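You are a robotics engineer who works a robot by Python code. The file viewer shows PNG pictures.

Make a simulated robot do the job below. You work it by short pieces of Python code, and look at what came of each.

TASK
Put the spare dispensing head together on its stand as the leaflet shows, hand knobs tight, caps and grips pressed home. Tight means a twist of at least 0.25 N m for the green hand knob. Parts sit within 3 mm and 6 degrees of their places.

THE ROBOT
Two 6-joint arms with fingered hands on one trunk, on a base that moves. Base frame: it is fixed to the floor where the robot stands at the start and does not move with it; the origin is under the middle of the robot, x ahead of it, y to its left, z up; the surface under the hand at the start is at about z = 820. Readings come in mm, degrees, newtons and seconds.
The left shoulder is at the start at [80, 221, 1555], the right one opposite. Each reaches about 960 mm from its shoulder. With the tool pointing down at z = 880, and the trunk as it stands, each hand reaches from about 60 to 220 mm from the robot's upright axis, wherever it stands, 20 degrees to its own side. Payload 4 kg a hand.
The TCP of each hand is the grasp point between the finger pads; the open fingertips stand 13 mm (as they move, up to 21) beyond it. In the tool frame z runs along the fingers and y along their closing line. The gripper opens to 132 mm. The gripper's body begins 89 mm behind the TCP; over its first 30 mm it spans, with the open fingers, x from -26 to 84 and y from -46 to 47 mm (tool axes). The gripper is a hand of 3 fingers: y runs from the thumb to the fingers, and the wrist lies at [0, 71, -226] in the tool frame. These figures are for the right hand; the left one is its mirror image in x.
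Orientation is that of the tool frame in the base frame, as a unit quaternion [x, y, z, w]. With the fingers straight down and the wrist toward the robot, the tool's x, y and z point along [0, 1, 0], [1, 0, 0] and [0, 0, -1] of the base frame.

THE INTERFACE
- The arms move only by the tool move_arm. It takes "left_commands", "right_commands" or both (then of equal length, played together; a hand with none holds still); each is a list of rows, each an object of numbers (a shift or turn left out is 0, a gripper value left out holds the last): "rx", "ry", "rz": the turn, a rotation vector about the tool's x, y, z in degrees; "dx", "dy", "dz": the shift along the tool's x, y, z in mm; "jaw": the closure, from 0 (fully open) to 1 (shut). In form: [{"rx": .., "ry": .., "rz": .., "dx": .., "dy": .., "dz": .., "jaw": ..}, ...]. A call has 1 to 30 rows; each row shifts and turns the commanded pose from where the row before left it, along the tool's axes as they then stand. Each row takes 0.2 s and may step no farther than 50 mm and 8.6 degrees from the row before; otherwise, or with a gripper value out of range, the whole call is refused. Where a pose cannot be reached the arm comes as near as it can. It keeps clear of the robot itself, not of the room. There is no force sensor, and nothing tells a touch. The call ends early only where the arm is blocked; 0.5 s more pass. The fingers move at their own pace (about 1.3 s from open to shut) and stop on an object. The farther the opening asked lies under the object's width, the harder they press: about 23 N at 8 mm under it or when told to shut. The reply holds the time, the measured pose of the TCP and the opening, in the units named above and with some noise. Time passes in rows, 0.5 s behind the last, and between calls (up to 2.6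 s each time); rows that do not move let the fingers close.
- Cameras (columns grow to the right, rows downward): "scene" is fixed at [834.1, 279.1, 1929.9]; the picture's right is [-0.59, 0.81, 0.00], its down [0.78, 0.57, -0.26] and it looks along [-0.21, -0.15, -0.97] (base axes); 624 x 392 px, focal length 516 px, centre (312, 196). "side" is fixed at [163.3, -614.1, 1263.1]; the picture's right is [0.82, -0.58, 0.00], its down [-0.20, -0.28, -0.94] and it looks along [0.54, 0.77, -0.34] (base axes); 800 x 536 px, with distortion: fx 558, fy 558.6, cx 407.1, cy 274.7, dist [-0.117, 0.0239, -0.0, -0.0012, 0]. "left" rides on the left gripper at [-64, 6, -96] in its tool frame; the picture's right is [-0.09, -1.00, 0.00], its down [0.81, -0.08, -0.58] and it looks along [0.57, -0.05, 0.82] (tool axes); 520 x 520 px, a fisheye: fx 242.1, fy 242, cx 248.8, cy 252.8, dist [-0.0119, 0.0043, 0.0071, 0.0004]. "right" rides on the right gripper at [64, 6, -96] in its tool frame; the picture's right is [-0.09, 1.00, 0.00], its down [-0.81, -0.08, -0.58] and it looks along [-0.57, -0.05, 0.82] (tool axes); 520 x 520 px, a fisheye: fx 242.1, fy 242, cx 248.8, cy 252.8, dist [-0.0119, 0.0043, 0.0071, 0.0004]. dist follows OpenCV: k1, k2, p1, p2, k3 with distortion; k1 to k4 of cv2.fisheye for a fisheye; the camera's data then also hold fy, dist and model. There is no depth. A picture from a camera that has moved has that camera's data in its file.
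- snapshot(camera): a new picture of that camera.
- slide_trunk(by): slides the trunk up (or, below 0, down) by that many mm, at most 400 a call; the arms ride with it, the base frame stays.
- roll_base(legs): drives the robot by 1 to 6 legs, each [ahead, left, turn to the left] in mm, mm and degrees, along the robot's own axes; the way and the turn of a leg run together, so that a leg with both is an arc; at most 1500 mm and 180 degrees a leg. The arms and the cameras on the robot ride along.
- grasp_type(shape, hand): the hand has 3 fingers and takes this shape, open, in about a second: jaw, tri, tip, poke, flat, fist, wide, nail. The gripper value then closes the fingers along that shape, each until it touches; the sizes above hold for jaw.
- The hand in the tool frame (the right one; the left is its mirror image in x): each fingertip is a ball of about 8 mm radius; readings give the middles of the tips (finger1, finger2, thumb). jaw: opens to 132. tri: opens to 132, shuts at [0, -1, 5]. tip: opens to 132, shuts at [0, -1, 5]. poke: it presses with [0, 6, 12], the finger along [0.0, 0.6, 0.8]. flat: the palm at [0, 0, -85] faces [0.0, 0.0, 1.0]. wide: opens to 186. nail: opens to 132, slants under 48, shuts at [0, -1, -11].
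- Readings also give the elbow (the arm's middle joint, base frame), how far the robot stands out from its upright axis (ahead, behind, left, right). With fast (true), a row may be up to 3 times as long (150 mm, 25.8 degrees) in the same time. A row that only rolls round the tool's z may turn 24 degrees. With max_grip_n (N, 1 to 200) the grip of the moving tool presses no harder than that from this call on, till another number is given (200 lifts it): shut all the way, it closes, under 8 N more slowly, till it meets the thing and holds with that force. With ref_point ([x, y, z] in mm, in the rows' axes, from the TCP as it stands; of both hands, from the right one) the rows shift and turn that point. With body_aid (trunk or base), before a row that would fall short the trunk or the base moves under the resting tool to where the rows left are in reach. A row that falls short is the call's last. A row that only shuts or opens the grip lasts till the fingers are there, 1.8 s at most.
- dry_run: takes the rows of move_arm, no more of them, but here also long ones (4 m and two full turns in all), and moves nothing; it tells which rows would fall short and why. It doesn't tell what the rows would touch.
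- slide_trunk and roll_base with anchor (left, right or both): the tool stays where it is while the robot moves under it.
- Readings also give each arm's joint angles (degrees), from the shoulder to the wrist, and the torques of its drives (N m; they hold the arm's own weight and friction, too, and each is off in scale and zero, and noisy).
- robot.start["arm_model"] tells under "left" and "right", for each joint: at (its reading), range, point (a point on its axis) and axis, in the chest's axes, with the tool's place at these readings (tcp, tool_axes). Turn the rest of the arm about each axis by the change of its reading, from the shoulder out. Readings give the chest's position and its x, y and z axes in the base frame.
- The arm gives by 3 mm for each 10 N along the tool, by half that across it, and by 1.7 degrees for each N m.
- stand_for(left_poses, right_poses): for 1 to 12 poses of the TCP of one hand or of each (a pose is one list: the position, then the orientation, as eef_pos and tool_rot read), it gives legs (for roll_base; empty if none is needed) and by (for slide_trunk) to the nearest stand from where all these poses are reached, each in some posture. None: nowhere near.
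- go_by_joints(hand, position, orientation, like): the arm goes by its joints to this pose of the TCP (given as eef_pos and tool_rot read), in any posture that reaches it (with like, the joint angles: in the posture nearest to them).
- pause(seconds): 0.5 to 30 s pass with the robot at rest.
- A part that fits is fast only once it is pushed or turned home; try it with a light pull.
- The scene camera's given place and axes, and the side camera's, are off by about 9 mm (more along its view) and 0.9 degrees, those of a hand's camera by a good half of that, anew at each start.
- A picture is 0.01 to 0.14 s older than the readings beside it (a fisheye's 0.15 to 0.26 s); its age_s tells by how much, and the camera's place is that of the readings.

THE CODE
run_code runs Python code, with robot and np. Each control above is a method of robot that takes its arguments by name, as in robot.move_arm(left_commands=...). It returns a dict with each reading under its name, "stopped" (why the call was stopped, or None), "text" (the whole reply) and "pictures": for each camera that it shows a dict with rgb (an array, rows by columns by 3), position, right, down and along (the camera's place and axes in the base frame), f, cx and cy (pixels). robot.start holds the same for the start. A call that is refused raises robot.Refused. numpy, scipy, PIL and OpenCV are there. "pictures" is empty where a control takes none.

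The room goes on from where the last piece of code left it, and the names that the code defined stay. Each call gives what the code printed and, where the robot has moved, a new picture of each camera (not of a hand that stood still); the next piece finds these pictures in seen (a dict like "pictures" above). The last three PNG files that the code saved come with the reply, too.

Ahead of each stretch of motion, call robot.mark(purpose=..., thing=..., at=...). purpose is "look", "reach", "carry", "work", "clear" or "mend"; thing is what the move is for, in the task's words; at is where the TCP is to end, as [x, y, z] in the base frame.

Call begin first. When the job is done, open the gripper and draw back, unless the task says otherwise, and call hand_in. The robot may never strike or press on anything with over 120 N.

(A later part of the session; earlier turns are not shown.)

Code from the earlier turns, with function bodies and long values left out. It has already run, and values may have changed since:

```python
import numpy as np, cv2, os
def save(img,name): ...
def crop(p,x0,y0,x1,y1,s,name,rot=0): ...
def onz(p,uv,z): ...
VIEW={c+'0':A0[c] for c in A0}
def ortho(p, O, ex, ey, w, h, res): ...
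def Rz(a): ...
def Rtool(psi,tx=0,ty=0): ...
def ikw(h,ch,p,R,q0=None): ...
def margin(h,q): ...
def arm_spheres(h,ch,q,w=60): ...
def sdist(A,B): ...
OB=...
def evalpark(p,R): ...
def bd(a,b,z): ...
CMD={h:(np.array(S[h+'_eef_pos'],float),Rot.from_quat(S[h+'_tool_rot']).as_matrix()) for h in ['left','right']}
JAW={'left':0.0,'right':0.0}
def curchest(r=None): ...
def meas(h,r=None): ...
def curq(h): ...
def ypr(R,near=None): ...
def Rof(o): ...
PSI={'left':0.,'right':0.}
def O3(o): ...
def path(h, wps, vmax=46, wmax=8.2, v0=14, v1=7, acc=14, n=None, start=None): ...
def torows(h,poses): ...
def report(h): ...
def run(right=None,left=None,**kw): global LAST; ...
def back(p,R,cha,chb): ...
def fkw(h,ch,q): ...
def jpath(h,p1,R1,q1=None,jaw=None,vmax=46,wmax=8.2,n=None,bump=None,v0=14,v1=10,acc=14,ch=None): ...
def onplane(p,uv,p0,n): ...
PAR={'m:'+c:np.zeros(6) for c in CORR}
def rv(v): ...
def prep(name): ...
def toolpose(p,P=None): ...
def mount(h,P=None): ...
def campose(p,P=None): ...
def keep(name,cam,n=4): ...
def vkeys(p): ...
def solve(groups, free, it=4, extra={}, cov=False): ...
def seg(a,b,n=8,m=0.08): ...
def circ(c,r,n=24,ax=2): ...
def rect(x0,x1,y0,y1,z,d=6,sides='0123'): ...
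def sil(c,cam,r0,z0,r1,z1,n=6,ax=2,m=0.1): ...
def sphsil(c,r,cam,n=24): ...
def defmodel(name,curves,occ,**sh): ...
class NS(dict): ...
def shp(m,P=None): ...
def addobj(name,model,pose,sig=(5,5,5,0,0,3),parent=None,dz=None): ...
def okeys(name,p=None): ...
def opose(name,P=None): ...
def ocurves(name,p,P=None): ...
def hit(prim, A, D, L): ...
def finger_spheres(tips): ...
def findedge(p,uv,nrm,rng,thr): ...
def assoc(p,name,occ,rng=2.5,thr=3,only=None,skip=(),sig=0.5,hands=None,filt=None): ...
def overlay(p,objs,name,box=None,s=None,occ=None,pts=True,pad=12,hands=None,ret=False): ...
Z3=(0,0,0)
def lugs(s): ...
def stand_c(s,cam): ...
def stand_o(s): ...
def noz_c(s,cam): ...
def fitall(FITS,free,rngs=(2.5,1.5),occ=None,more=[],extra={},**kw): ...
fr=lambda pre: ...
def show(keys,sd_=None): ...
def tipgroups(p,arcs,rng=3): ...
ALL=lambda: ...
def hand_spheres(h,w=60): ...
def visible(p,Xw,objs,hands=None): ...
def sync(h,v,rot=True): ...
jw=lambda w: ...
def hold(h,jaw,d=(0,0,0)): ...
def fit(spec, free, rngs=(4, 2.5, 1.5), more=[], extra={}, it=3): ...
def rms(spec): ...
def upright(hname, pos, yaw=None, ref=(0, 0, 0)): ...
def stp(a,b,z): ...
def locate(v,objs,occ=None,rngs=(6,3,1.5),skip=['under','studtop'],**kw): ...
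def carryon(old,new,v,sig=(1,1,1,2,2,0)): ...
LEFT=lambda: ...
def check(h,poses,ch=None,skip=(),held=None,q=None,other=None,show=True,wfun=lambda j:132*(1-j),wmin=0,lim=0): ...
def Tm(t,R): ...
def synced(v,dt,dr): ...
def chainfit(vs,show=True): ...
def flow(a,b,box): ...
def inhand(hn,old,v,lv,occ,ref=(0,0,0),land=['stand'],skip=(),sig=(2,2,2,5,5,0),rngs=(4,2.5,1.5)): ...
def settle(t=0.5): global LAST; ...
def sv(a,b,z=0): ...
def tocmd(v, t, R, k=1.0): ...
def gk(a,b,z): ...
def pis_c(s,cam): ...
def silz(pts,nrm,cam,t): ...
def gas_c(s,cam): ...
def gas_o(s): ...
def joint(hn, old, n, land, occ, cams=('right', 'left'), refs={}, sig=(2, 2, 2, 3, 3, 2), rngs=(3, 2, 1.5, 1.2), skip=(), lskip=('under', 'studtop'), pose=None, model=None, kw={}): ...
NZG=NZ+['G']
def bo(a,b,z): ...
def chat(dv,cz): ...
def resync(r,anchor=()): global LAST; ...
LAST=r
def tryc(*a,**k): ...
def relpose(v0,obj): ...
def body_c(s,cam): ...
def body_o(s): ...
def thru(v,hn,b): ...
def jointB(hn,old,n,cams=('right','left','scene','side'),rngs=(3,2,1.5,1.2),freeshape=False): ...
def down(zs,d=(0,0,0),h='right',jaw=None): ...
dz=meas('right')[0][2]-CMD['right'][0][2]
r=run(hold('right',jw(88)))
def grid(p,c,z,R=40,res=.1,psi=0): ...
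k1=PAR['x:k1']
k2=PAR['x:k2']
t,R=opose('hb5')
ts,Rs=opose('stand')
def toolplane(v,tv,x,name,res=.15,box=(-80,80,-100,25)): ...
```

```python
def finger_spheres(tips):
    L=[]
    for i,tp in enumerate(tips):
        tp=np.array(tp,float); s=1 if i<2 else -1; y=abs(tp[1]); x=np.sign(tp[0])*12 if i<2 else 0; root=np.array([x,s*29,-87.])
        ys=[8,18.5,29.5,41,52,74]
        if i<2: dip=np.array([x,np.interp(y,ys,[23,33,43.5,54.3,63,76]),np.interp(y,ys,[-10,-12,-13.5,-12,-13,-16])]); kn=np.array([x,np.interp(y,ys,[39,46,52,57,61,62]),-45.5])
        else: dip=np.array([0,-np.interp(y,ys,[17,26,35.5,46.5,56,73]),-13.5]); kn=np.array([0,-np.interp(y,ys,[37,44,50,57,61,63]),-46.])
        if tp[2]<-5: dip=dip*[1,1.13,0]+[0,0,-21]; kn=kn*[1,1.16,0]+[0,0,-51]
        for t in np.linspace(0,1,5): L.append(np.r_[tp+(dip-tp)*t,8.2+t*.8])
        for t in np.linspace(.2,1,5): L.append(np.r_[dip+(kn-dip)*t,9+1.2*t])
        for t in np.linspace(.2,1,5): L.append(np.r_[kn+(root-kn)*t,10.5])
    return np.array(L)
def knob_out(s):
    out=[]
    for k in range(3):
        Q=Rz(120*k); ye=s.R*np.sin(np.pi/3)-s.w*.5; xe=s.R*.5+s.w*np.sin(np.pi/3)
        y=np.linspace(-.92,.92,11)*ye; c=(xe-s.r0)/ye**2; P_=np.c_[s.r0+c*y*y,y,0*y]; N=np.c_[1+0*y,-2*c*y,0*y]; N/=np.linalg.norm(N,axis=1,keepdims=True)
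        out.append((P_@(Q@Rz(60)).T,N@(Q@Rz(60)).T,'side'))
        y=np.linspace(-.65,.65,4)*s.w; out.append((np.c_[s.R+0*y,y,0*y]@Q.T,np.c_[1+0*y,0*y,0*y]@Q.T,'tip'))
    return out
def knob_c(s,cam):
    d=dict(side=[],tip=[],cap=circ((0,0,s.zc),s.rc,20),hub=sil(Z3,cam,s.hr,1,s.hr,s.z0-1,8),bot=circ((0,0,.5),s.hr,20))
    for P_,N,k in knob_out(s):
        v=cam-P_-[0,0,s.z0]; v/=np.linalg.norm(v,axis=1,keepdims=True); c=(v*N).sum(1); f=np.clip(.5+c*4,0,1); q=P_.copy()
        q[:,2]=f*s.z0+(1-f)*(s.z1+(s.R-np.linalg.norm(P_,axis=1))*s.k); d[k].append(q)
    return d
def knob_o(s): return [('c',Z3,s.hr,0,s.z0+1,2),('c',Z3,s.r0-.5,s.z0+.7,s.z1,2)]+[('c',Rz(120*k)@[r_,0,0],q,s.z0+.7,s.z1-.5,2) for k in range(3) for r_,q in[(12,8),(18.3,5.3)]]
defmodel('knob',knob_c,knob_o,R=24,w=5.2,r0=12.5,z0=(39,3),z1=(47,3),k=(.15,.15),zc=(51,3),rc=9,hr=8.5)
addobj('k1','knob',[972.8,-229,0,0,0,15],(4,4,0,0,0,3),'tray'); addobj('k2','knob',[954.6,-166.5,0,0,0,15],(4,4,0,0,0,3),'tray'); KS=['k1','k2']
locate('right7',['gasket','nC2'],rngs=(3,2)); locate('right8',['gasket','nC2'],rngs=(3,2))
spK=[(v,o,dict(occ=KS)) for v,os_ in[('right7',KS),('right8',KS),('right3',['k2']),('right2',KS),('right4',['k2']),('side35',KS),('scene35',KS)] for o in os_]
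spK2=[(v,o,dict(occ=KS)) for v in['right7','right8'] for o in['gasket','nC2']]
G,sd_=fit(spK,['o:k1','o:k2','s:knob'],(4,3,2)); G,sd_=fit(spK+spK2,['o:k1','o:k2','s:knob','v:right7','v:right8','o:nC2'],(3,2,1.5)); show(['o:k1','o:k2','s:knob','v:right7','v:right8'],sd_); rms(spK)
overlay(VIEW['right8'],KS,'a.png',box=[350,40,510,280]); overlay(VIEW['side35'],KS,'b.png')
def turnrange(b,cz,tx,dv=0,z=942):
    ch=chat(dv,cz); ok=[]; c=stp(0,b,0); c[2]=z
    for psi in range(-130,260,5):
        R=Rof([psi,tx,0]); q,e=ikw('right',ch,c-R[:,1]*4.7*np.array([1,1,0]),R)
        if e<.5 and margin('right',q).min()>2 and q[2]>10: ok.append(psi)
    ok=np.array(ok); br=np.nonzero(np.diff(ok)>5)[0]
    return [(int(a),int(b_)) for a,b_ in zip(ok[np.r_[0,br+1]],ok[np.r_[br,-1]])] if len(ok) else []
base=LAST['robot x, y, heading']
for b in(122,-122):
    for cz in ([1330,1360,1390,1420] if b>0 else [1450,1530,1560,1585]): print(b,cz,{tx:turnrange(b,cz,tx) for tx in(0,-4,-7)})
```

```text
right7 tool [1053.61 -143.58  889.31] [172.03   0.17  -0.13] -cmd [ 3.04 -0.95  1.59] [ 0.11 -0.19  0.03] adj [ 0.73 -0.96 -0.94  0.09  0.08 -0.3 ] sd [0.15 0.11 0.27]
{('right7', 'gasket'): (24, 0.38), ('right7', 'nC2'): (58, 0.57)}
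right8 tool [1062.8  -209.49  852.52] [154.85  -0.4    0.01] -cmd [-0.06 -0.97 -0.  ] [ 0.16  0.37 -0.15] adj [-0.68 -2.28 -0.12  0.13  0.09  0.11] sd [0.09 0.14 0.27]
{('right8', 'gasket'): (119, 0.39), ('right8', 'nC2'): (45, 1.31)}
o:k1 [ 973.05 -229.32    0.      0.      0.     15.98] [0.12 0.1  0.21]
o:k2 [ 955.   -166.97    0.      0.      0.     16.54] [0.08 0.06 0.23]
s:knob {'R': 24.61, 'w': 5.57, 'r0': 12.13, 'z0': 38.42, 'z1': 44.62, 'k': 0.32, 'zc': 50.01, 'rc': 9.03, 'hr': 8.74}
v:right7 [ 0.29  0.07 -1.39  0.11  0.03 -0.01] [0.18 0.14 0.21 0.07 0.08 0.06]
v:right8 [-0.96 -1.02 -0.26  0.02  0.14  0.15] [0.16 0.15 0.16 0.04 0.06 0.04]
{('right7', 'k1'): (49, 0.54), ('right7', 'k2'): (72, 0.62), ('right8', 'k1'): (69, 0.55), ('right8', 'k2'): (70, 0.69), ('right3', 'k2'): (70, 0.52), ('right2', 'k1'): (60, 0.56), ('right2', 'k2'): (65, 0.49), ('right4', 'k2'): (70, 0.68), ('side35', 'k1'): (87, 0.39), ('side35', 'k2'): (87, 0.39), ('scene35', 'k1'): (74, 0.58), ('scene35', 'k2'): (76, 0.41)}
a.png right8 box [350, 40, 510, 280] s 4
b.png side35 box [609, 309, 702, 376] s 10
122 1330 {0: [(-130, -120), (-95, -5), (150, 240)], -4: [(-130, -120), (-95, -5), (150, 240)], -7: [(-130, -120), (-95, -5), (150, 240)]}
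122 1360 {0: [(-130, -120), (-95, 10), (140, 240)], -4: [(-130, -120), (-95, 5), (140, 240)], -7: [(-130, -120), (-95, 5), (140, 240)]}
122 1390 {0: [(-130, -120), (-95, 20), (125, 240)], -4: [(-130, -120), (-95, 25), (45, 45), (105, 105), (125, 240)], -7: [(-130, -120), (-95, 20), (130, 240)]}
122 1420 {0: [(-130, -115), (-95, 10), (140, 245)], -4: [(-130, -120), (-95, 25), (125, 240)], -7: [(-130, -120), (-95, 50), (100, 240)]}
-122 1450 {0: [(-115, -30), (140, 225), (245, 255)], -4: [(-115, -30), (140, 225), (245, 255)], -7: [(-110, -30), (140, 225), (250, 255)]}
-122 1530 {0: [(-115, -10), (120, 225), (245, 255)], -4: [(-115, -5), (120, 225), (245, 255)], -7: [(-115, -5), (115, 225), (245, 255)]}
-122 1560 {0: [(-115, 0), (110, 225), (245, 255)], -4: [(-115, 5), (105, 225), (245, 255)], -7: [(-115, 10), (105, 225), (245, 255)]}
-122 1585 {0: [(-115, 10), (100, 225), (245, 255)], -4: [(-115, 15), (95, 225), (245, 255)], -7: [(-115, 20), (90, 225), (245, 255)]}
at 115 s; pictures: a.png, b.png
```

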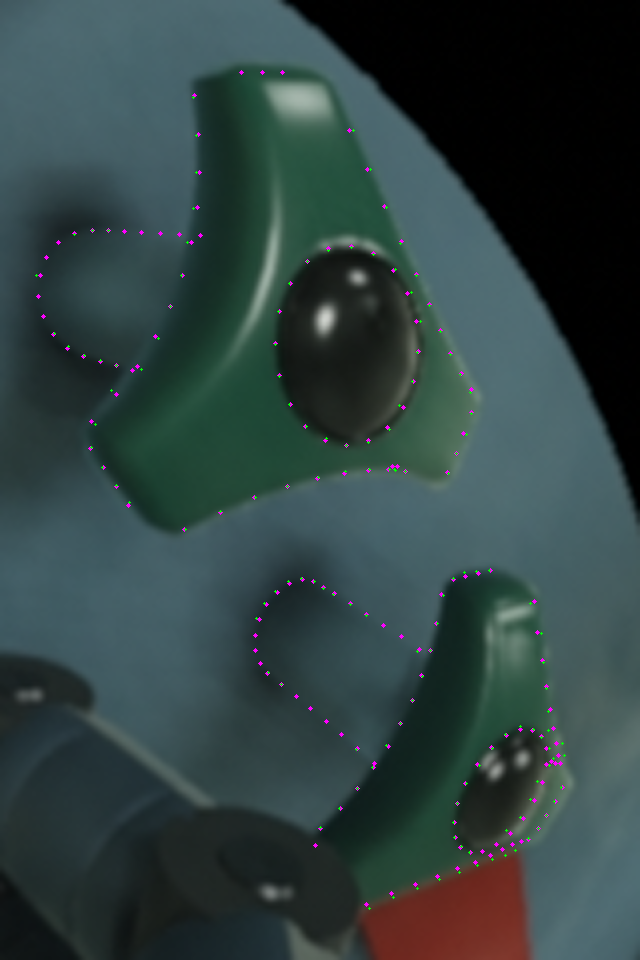

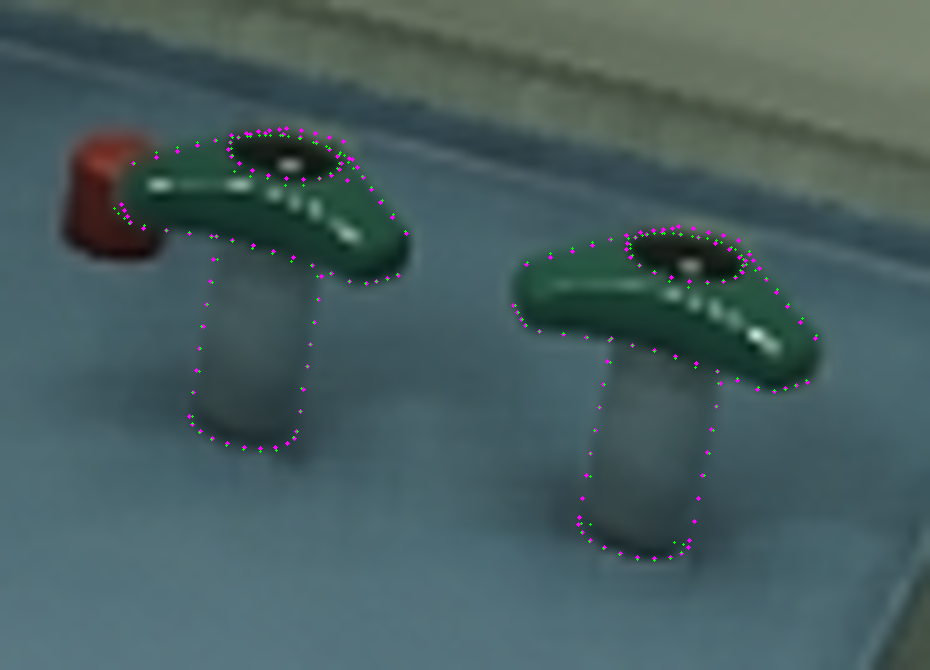

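```python
def bs(a,b,z): t,R=opose('B'); return t+R@np.array([-a,-b,z])   # stand-like axes, z from the body's underside
Rs=opose('stand')[1]
OB['body']=('b',bs(0,0,35),Rs,np.array([24,68,35])); OB['lugs']=('b',bs(-36,0,76),Rs,np.array([10,68,16])); OB['flange']=('b',bs(0,0,6),Rs,np.array([24,138,6]))
for k in ['nozL','nozM','nozR']: OB.pop(k)
def kgrasp(kname,psi,off=5.0,zb=42): t,R=opose(kname); return t+[0,0,zb+5]+Rz(psi)[:,0]*off
g=kgrasp('k2',136.5); c0=CMD['right'][0]; o0=ypr(CMD['right'][1],200)
robot.mark(purpose='reach',thing='first green hand knob',at=g.tolist())
Rp=path('right',[(c0+[0,0,45],o0),([610,290,1060],(185,-6,0)),([800,10,1095],(150,0,0),jw(66)),(g+[0,0,34+189],136.5,jw(62))],v1=10); check('right',Rp,other=LEFT())
pL=CMD['left'][0]+[-38,10,4]; Lp=path('left',[(pL,None)],n=8,vmax=12); check('left',Lp)
r=run(Rp,Lp)
r=robot.slide_trunk(by=-189,anchor='left'); print(r['stopped']); resync(r,['left']); settle()
p=keep('right36','right'); pl=keep('left36','left'); keep('scene36','scene'); keep('side36','side')
sp36=locate('right36',KS,rngs=(6,3,1.5)); AS=NZG+['B']; locate('left36',['stand','G','B'],AS)
overlay(p,KS,'a.png')
```

```text
right 20 rows; ik err 0.0 margin (27.2, 'row', 8, 'J', 4) dq 10 qend [  19.   33.   68.  -26.  -71. -138.] [('lugs', (8.8, 0)), ('body', (9.2, 0)), ('other', (41.6, 0)), ('flange', (58.6, 0)), ('stand', (74.7, 0))]
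left 8 rows; ik err 0.0 margin (10.1, 'row', 7, 'J', 0) dq 2 qend [ 97. -29. 100.  74. -87.  88.] [('flange', (91.8, 0)), ('table', (95.3, 0)), ('lugs', (97.8, 0)), ('studL', (98.9, 0)), ('stand', (104.5, 0))]
right pos [ 951.4 -161.8 1096.3] ypr [136.77   0.29  -0.38] | off [0.03 1.72 1.4 ] rot [ 0.08 -0.47  0.27] | w 62.8 q [  19.   32.   71.  -26.  -72. -139.] t 120.0 chest 1577.9
left pos [330.3 532.2 940.7] ypr [209.9   32.05  18.37] | off [0.07 0.78 1.15] rot [0.01 0.09 0.07] | w 132.2 q [ 98. -29. 100.  74. -89.  89.] t 120.0 chest 1577.9
None
left pos [330.3 531.7 941.8] ypr [209.9   32.05  18.37] | off [0.07 0.28 2.25] rot [0.01 0.09 0.07] | w 132.2 q [ 99. -35. 135.  75. -97. 117.] t 123.5 chest 1389.9
right pos [ 951.2 -162.4  906.2] ypr [136.77   0.14  -0.32] | off [-0.17  1.12  0.3 ] rot [ 0.14 -0.32  0.27] | w 62.8 q [  19.   32.   71.  -26.  -72. -139.] t 123.5 chest 1389.9
right36 tool [ 951.74 -162.06  905.54] [136.73   0.19  -0.34] -cmd [ 0.37  1.46 -0.36] [ 0.11 -0.37  0.23] adj [-0.23 -0.27 -0.18  0.02 -0.03 -0.09] sd [0.14 0.11 0.22]
{('right36', 'k1'): (68, 0.62), ('right36', 'k2'): (72, 0.68)}
left36 tool [330.6  531.06 940.62] [209.78  32.03  18.37] -cmd [ 0.37 -0.36  1.08] [-0.    0.11 -0.05] adj [ 0.26 -0.44 -0.96 -0.03  0.   -0.11] sd [0.26 0.24 0.27]
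{('left36', 'stand'): (76, 0.44), ('left36', 'G'): (36, 1.21), ('left36', 'B'): (253, 0.46)}
a.png right36 box [93, 125, 291, 257] s 5
at 124 s; pictures: scene, right, left, side, a.png
```

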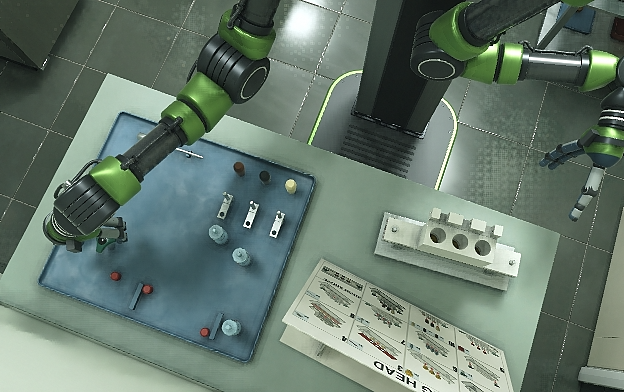

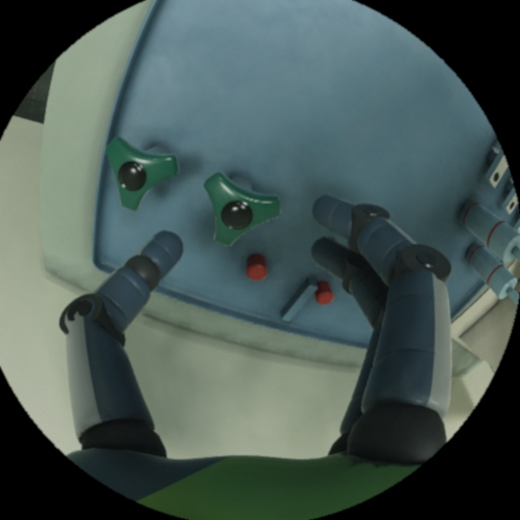

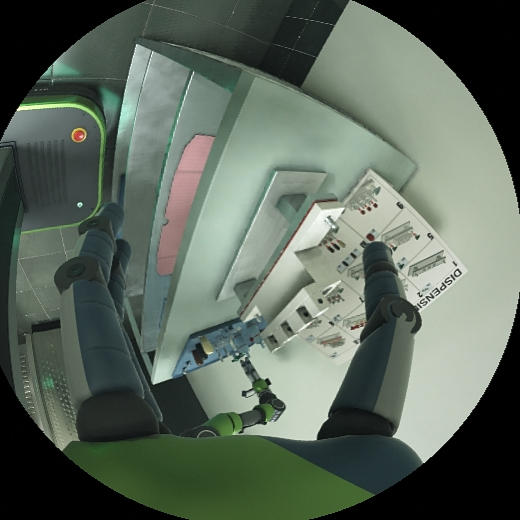

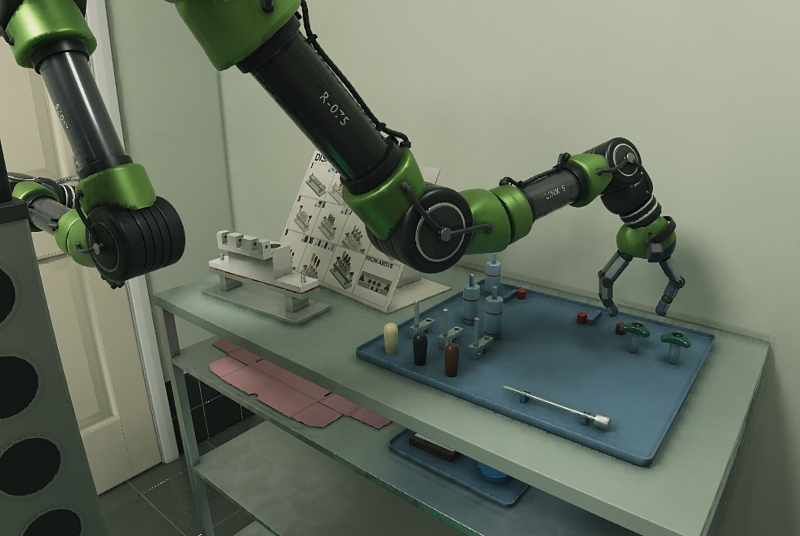

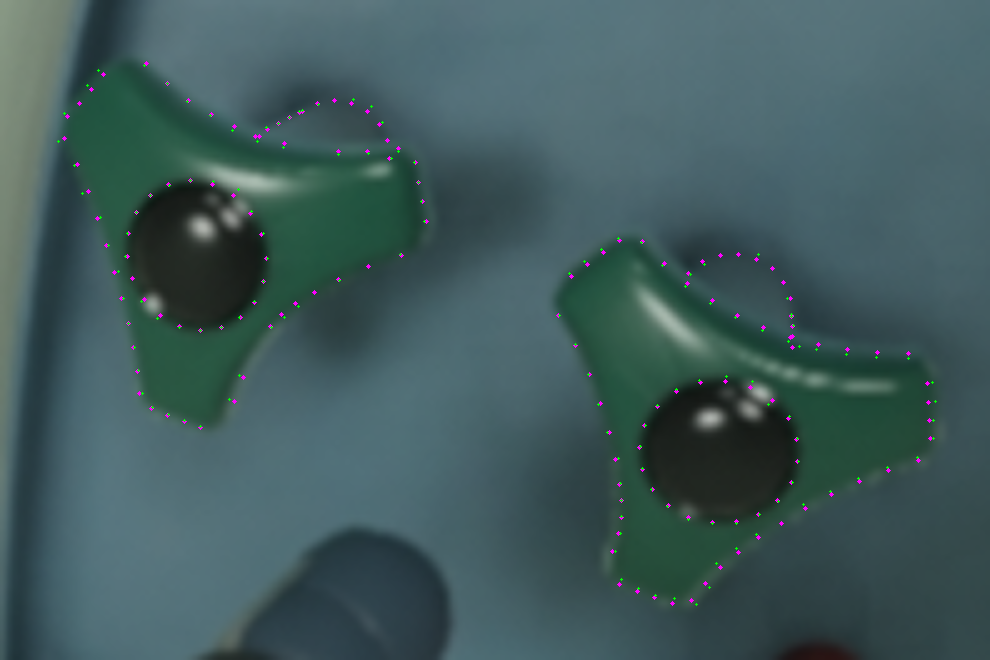

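```python
print(LAST['left_elbow'])
t1,o1=tocmd('right36',g,Rtool(136.5))
Rp=path('right',[(t1+[0,0,18],o1),(t1,o1,jw(56))],vmax=14,v0=10,v1=5); check('right',Rp,skip=['k2']); Rp+=[Rp[-1],(Rp[-1][0],Rp[-1][1],jw(15),Rp[-1][3])]
r=run(Rp,max_grip_n=12); settle(); print(LAST['right_fingertips'],LAST['right_width'])
p=keep('right37','right'); locate('right37',['k1'],KS)
addobj('hk','knob',relpose('right37','k2'),(4,4,2,5,5,5),'right37'); print(PAR['o:hk']); G,sd_=fit([('right37','hk',{})],['o:hk'],(6,3,2)); show(['o:hk'],sd_); rms([('right37','hk',{})])
overlay(p,['hk'],'a.png',box=[160,160,350,330])
```

```text
[283.5, 184.1, 1060.1]
right 3 rows; ik err 0.0 margin (34.3, 'row', 0, 'J', 5) dq 2 qend [  19.   33.   64.  -27.  -67. -136.] [('k1', (0.4, 2)), ('table', (34.9, 2)), ('c1', (53.7, 2)), ('rest1', (83.7, 2)), ('c2', (89.0, 2))]
right pos [ 951.2 -164.3  872.1] ypr [136.26   0.06   0.15] | off [ 0.2   0.68 -0.16] rot [-0.04 -0.31 -0.01] | w 33.7 q [  19.   32.   66.  -27.  -67. -136.] t 126.4 chest 1389.9
[[11.1, 22.7, 5.5], [-11.6, 25.1, 5.3], [-0.9, -24.6, 3.0]] 33.4
right37 tool [ 951.18 -164.14  870.74] [136.32   0.08   0.08] -cmd [ 0.18  0.85 -1.51] [-0.   -0.38  0.05] adj [-0.06  0.01 -1.34  0.02 -0.04  0.02] sd [0.25 0.11 0.32]
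{('right37', 'k1'): (72, 0.56)}
[  -4.65   -0.66  -45.85    0.11   -0.03 -119.78]
o:hk [  -4.46    0.7   -45.63   -0.6     0.57 -120.42] [0.2  0.57 0.39 0.36 0.51 0.37]
{('right37', 'hk'): (63, 0.69)}
a.png right37 box [160, 160, 350, 330] s 5
at 127 s; pictures: scene, right, side, a.png
```

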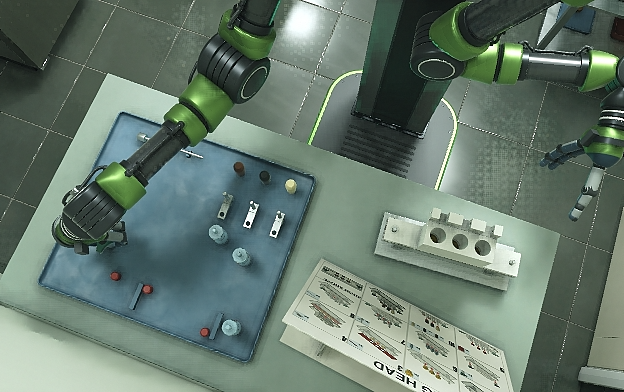

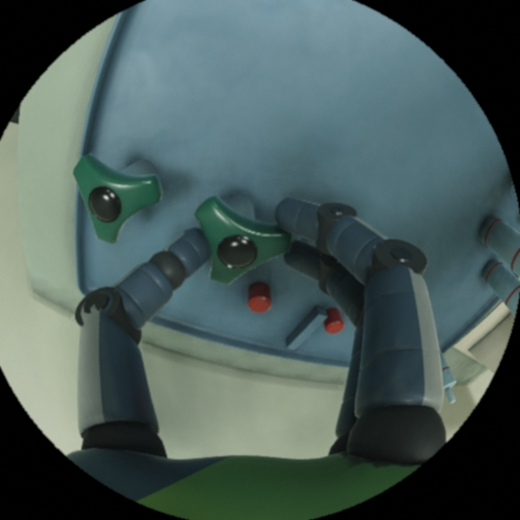

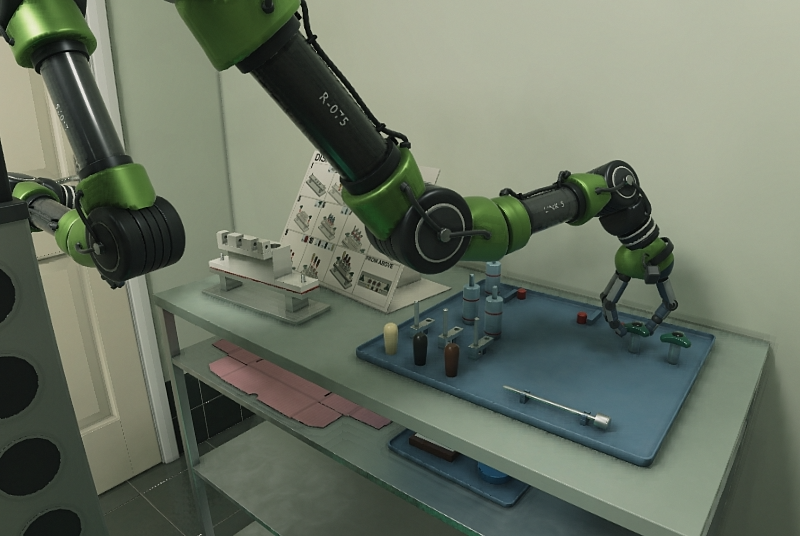

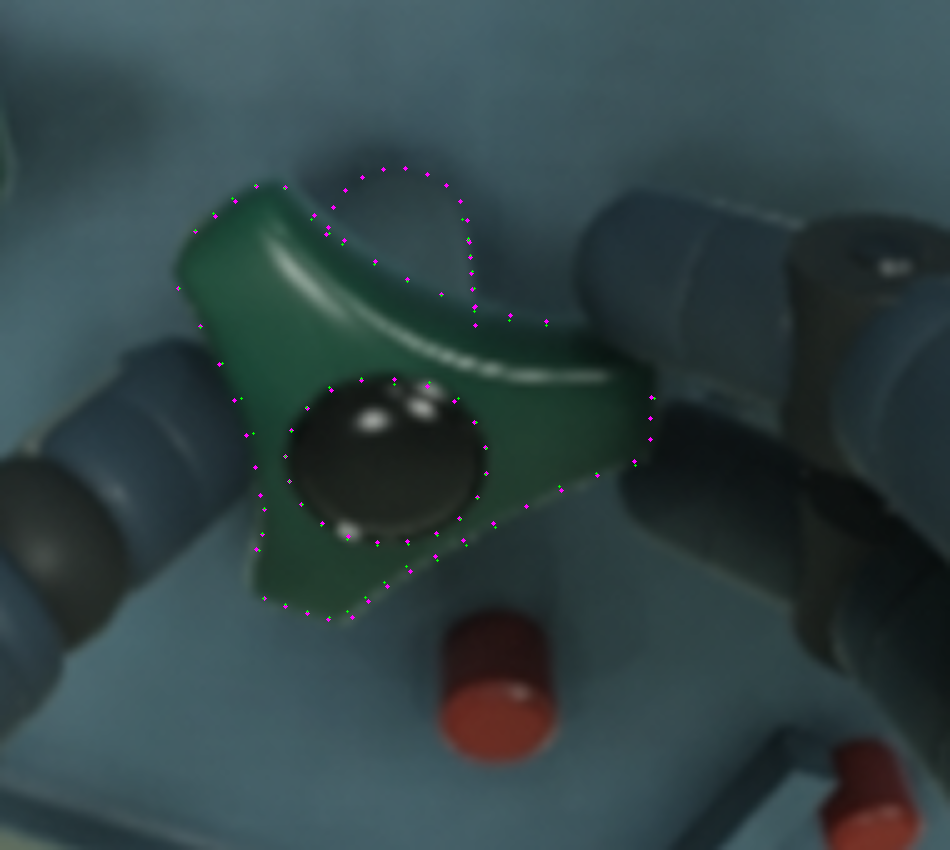

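```python
import inspect
from PIL import Image
for c in ['scene','side','right']:
    p=robot.snapshot(camera=c)['pictures'][c]
    Image.fromarray(p['rgb']).resize((p['rgb'].shape[1]*2,p['rgb'].shape[0]*2),Image.LANCZOS).save(f'/tmp/{c}.png')
```

```text
at 127 s; pictures: scene.png, side.png, right.png
```

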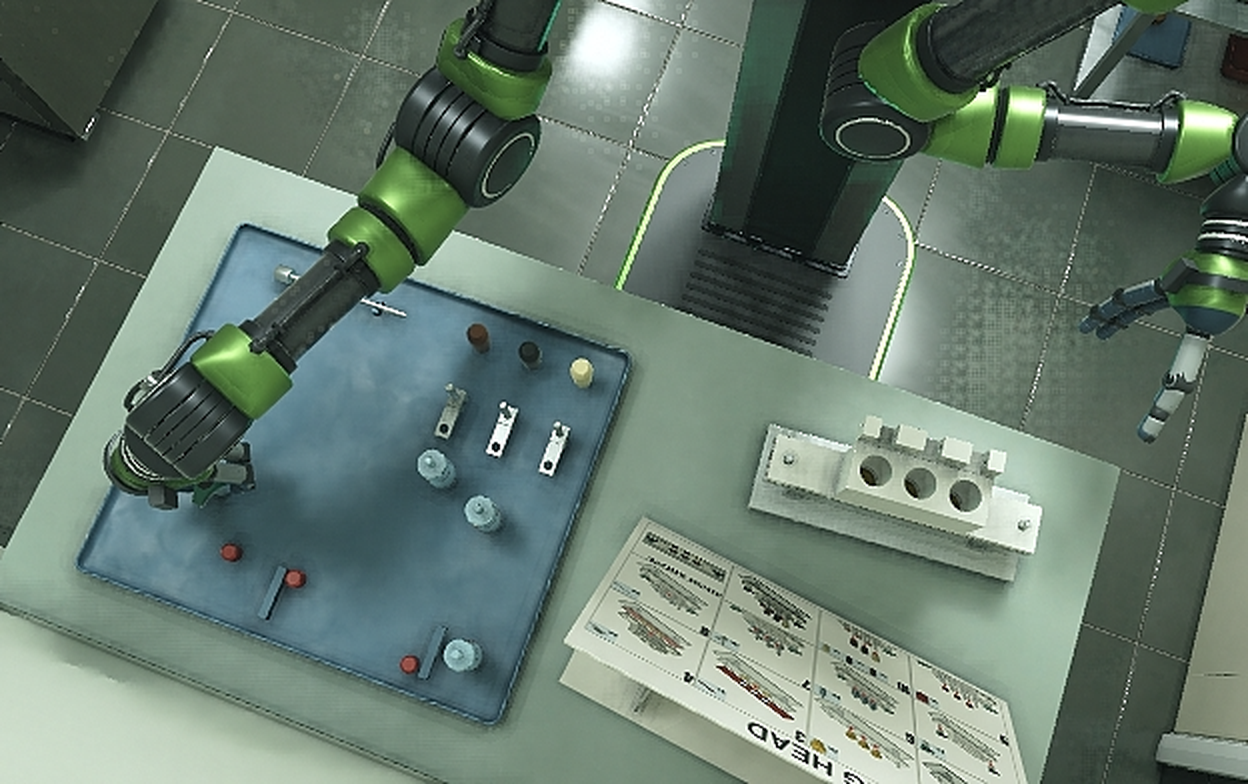

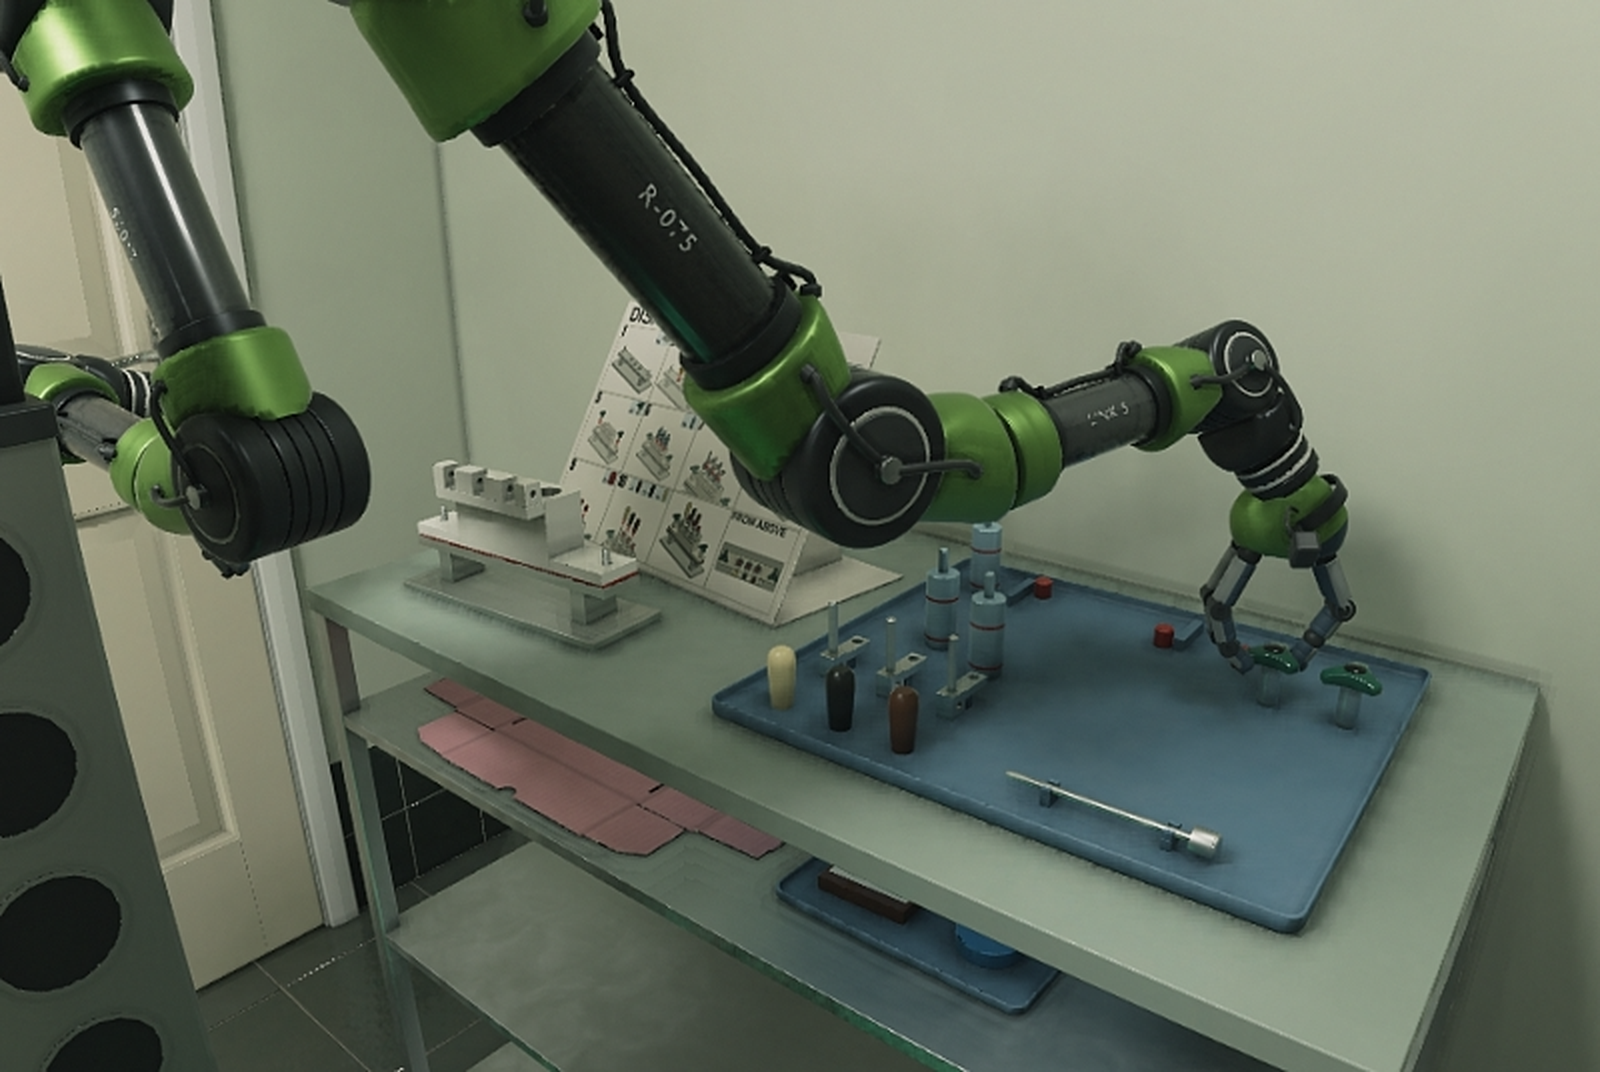

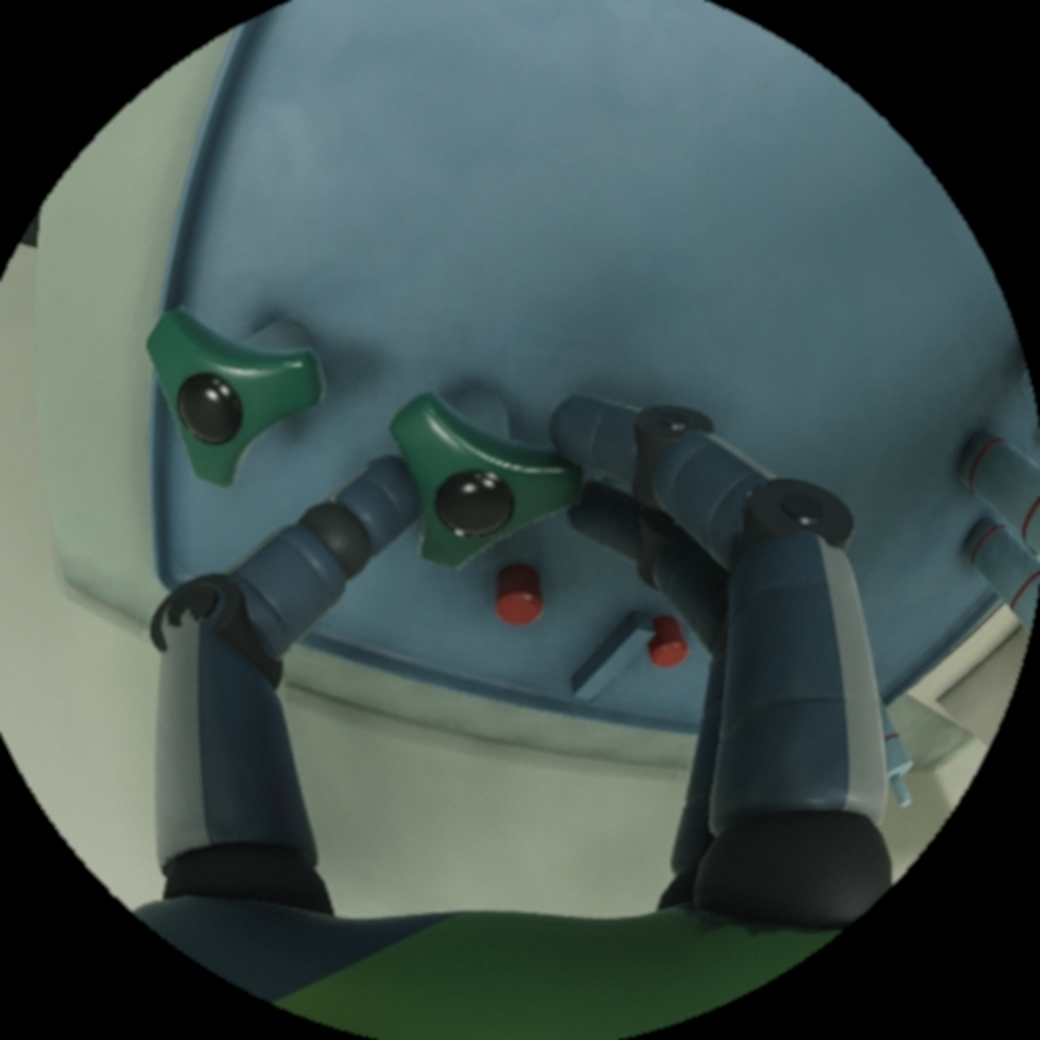

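```python
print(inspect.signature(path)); 
OB.pop('k2',None)
HK=np.array([[0,-4.5,z,9] for z in (12,24,37)]+[[19*np.sin(a),-4.5+19*np.cos(a),3,7] for a in np.radians([0,120,240])])
sL=stp(0,122,0); sR=stp(0,-122,0); print(sL,sR)
psiK=232
tgt=sL+Rz(psiK)[:,0]*4.5+[0,0,30+45.7+7]
print(tgt)
p0=CMD['right'][0]
W=[(p0+[-1,2,30],PSI['right'],None),(p0+[-40,35,95],143,None),((770,30,1020),170,None),((630,230,1045),200,None),((545,430,1045),222,None),(tgt+[4,-12,45],231,None),(tgt,psiK,None)]
P=path('right',W,v1=8)
for p in P: print(p[0].round(0),round(p[3]))
tryc('right',P,held=HK,other=LEFT(),skip=('k1','table'),wmin=33)
```

```text
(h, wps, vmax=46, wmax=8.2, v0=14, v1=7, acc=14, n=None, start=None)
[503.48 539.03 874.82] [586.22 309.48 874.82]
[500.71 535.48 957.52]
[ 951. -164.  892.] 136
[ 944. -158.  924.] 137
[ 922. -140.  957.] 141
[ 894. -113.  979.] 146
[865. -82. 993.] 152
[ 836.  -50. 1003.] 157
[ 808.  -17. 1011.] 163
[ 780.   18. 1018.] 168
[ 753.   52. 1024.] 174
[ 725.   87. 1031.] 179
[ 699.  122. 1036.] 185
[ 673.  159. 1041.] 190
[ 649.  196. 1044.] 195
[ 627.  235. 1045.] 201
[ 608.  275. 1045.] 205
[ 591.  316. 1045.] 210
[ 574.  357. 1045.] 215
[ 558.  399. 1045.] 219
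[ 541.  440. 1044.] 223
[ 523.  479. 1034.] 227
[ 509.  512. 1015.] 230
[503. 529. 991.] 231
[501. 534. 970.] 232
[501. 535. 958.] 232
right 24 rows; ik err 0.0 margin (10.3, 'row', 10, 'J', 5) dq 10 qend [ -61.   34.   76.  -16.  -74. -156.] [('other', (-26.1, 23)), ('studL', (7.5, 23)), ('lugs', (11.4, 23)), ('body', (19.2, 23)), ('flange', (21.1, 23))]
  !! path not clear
at 127 s; pictures: none, as the robot has not moved
```

```python
def who(psi,pos,w=33,ch=None,L=None):
    ch=ch or curchest(); q,e=ikw('right',ch,pos,Rtool(psi)); A=arm_spheres('right',ch,q,w); B=LEFT() if L is None else L
    D=np.linalg.norm(A[:,None,:3]-B[None,:,:3],axis=2)-A[:,None,3]-B[None,:,3]; i,j=np.unravel_index(D.argmin(),D.shape)
    print(psi,q.round(0),round(D.min(),1),i,len(A),A[i].round(0),j,B[j].round(0))
for ps in (232,220,200,180,160,140,125): who(ps,sL+Rz(ps)[:,0]*4.5+[0,0,65])
print(curq('left'),LAST['left_elbow'] if 'left_elbow' in LAST else [k for k in LAST])
print(LEFT()[-15:].round(0))
print(curchest())
```

```text
232 [ -61.   33.   75.  -16.  -71. -155.] -26.9 60 68 [ 378.  152. 1097.   68.] 60 [ 280.  182. 1060.   68.]
220 [ -63.   34.   72.  -24.  -75. -143.] -30.2 60 68 [ 374.  160. 1103.   68.] 60 [ 280.  182. 1060.   68.]
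200 [ -64.   38.   66.  -34.  -83. -123.] -28.4 60 68 [ 370.  178. 1118.   68.] 60 [ 280.  182. 1060.   68.]
180 [ -65.   43.   57.  -39.  -92. -104.] -21.7 60 68 [ 370.  201. 1141.   68.] 58 [ 268.  209. 1115.   60.]
160 [ -65.   49.   46.  -40. -100.  -85.] -8.1 60 68 [ 375.  226. 1174.   68.] 57 [ 255.  237. 1170.   60.]
140 [ -64.   58.   29.  -35. -106.  -64.] 12.2 60 68 [ 384.  254. 1223.   68.] 57 [ 255.  237. 1170.   60.]
125 [ -63.   57.   31.  -30. -115.  -53.] 14.5 60 68 [ 389.  250. 1218.   68.] 57 [ 255.  237. 1170.   60.]
[ 98.6 -34.6 135.   74.9 -97.  117. ] [283.5, 184.1, 1060.1]
[[ 206.  348. 1390.   60.]
 [ 218.  320. 1335.   60.]
 [ 231.  292. 1280.   60.]
 [ 243.  265. 1225.   60.]
 [ 255.  237. 1170.   60.]
 [ 268.  209. 1115.   60.]
 [ 280.  182. 1060.   60.]
 [ 280.  182. 1060.   68.]
 [ 257.  234. 1051.   58.]
 [ 234.  287. 1043.   52.]
 [ 215.  328. 1051.   52.]
 [ 197.  370. 1059.   52.]
 [ 178.  412. 1068.   52.]
 [ 160.  454. 1076.   52.]
 [ 141.  496. 1085.   52.]]
(array([ 192.6,  115. , 1389.9]), array([[ 0.96, -0.26,  0.  ],
       [ 0.26,  0.96, -0.  ],
       [-0.  ,  0.  ,  1.  ]]))
at 127 s; pictures: none, as the robot has not moved
```

```python
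pS=VIEW['scene36']
for uv in [(583,368),(600,290),(622,215),(545,40),(540,10)]:
    print(uv,onz(pS,np.array([uv],float),0) if True else 0)
ch=curchest()
RS=[arm_spheres('right',ch,ikw('right',ch,sL+Rz(ps)[:,0]*4.5+[0,0,65],Rtool(ps))[0],w) for ps in (236,220,200,180,160,140,125) for w in (33,60)]
RS=np.vstack(RS)
c=stp(0,40,40); pL,RL=CMD['left']
for th in (0,-10,-20,-30,-40):
  for out in (0,40,80):
    Q=Rz(th); d=Q@(pL-c); d[:2]+=out*d[:2]/np.linalg.norm(d[:2]); p=c+d; R=Q@RL
    q,e=ikw('left',ch,p,R,curq('left')); S_=arm_spheres('left',ch,q,132)
    print(th,out,p.round(0),q.round(0),round(e,1),round(margin('left',q).min()),'clear',round(sdist(RS,S_),0),'elbow',S_[-8,:3].round(0),'wrist',S_[-1,:3].round(0))
```

```text
(583, 368) [[ 386.59 1152.95    0.  ]]
(600, 290) [[ 106.23 1072.26    0.  ]]
(622, 215) [[-196.51 1006.39    0.  ]]
(545, 40) [[-681.71  394.78    0.  ]]
(540, 10) [[-794.81  306.52    0.  ]]
0 0 [330. 531. 940.] [ 97. -35. 135.  75. -96. 117.] 0.0 10 clear -28.0 elbow [ 276.  179. 1061.] wrist [ 145.  496. 1083.]
0 40 [292. 544. 940.] [ 106.  -30.  132.   76. -105.  117.] 0.0 1 clear -18.0 elbow [ 286.  218. 1046.] wrist [ 108.  509. 1083.]
0 80 [255. 558. 940.] [ 113.  -24.  129.   78. -112.  118.] 0.0 -6 clear 2.0 elbow [ 280.  254. 1033.] wrist [  70.  522. 1083.]
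-10 0 [345. 565. 940.] [ 88. -24. 129.  75. -97. 121.] 0.0 18 clear 30.0 elbow [ 233.  231. 1033.] wrist [ 157.  563. 1083.]
-10 40 [310. 585. 940.] [  95.  -20.  126.   77. -104.  121.] 0.0 11 clear 36.0 elbow [ 237.  263. 1024.] wrist [ 122.  582. 1083.]
-10 80 [275. 604. 940.] [ 100.  -15.  122.   79. -109.  121.] 0.0 6 clear 47.0 elbow [ 231.  296. 1018.] wrist [  87.  602. 1083.]
-20 0 [366. 596. 940.] [  80.  -15.  122.   76. -100.  123.] 0.0 15 clear 26.0 elbow [ 212.  290. 1018.] wrist [ 180.  626. 1083.]
-20 40 [335. 621. 940.] [  85.  -10.  118.   78. -105.  123.] 0.0 10 clear 64.0 elbow [ 212.  320. 1015.] wrist [ 149.  651. 1083.]
-20 80 [304. 646. 940.] [  90.   -5.  113.   79. -109.  122.] 0.0 6 clear 74.0 elbow [ 206.  351. 1013.] wrist [ 118.  676. 1083.]
-30 0 [392. 623. 940.] [  73.   -6.  114.   77. -103.  123.] 0.0 12 clear 24.0 elbow [ 207.  348. 1013.] wrist [ 214.  684. 1083.]
-30 40 [366. 653. 940.] [  78.   -1.  109.   78. -107.  122.] 0.0 8 clear 61.0 elbow [ 205.  378. 1015.] wrist [ 188.  715. 1083.]
-30 80 [340. 683. 940.] [  81.    4.  103.   79. -110.  121.] 0.0 5 clear 86.0 elbow [ 200.  409. 1019.] wrist [ 162.  745. 1083.]
-40 0 [422. 644. 940.] [  67.    2.  105.   78. -107.  122.] 0.0 8 clear 38.0 elbow [ 214.  401. 1017.] wrist [ 258.  736. 1083.]
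-40 40 [401. 679. 940.] [  71.    7.   99.   78. -110.  120.] 0.0 5 clear 67.0 elbow [ 213.  432. 1023.] wrist [ 237.  770. 1083.]
-40 80 [381. 713. 940.] [  73.   12.   92.   78. -112.  118.] 0.0 3 clear 86.0 elbow [ 209.  465. 1032.] wrist [ 217.  805. 1083.]
at 127 s; pictures: none, as the robot has not moved
```

```python
th,out=-15,18
Q=Rz(th); d=Q@(pL-c); d[:2]+=out*d[:2]/np.linalg.norm(d[:2]); pL2=c+d; RL2=Q@RL
PL=path('left',[(pL2,tuple(ypr(RL2,PSI['left'])),None)],vmax=12,v0=5,v1=4,acc=3)
qL=check('left',PL); L2=arm_spheres('left',ch,qL,132)
check('right',P,held=HK,other=L2,skip=('k1','table'),wmin=33)
check('right',P[:len(PL)+2],held=HK,other=LEFT(),skip=('k1','table'),wmin=33)
robot.mark(purpose='carry',thing='green hand knob',at=[float(x) for x in tgt])
run(right=P,left=PL); settle()
print(LAST['right_fingertips'])
for cam,n in (('right','right38'),('left','left38'),('scene','scene38'),('side','side38')): keep(n,cam)
crop(VIEW['right38'],0,0,520,520,2,'/tmp/a.png'); crop(VIEW['left38'],0,0,520,520,2,'/tmp/b.png');
```

```text
left 7 rows; ik err 0.0 margin (11.4, 'row', 0, 'J', 0) dq 3 qend [  87.  -17.  124.   76. -101.  122.] [('table', (101.9, 6)), ('flange', (116.7, 1)), ('stand', (127.0, 1)), ('lugs', (128.0, 0)), ('studL', (128.0, 2))]
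right 24 rows; ik err 0.0 margin (10.3, 'row', 10, 'J', 5) dq 10 qend [ -61.   34.   76.  -16.  -74. -156.] [('studL', (7.5, 23)), ('lugs', (11.4, 23)), ('body', (19.2, 23)), ('flange', (21.1, 23)), ('stand', (37.5, 23))]
right 9 rows; ik err 0.0 margin (11.1, 'row', 8, 'J', 5) dq 10 qend [  -6.   13.  123.  -17.  -98. -161.] [('c1', (54.6, 0)), ('p1s', (54.6, 7)), ('p1', (69.0, 6)), ('p2s', (83.0, 8)), ('lpM', (92.4, 8))]
right pos [501.1 535.9 957. ] ypr [232.3   -0.07   0.15] | off [ 0.39  0.42 -0.52] rot [-0.15 -0.07  0.3 ] | w 32.1 q [ -61.   33.   77.  -16.  -74. -156.] t 133.0 chest 1389.2
left pos [340.2 592.8 941.4] ypr [195.08  32.    18.37] | off [0.03 1.63 1.85] rot [0.02 0.13 0.24] | w 132.2 q [  88.  -18.  125.   77. -102.  122.] t 133.0 chest 1389.2
[[11.1, 22.7, 5.5], [-11.6, 25.1, 5.3], [0.4, -24.0, 3.0]]
at 134 s; pictures: scene, right, left, side, a.png, b.png
```

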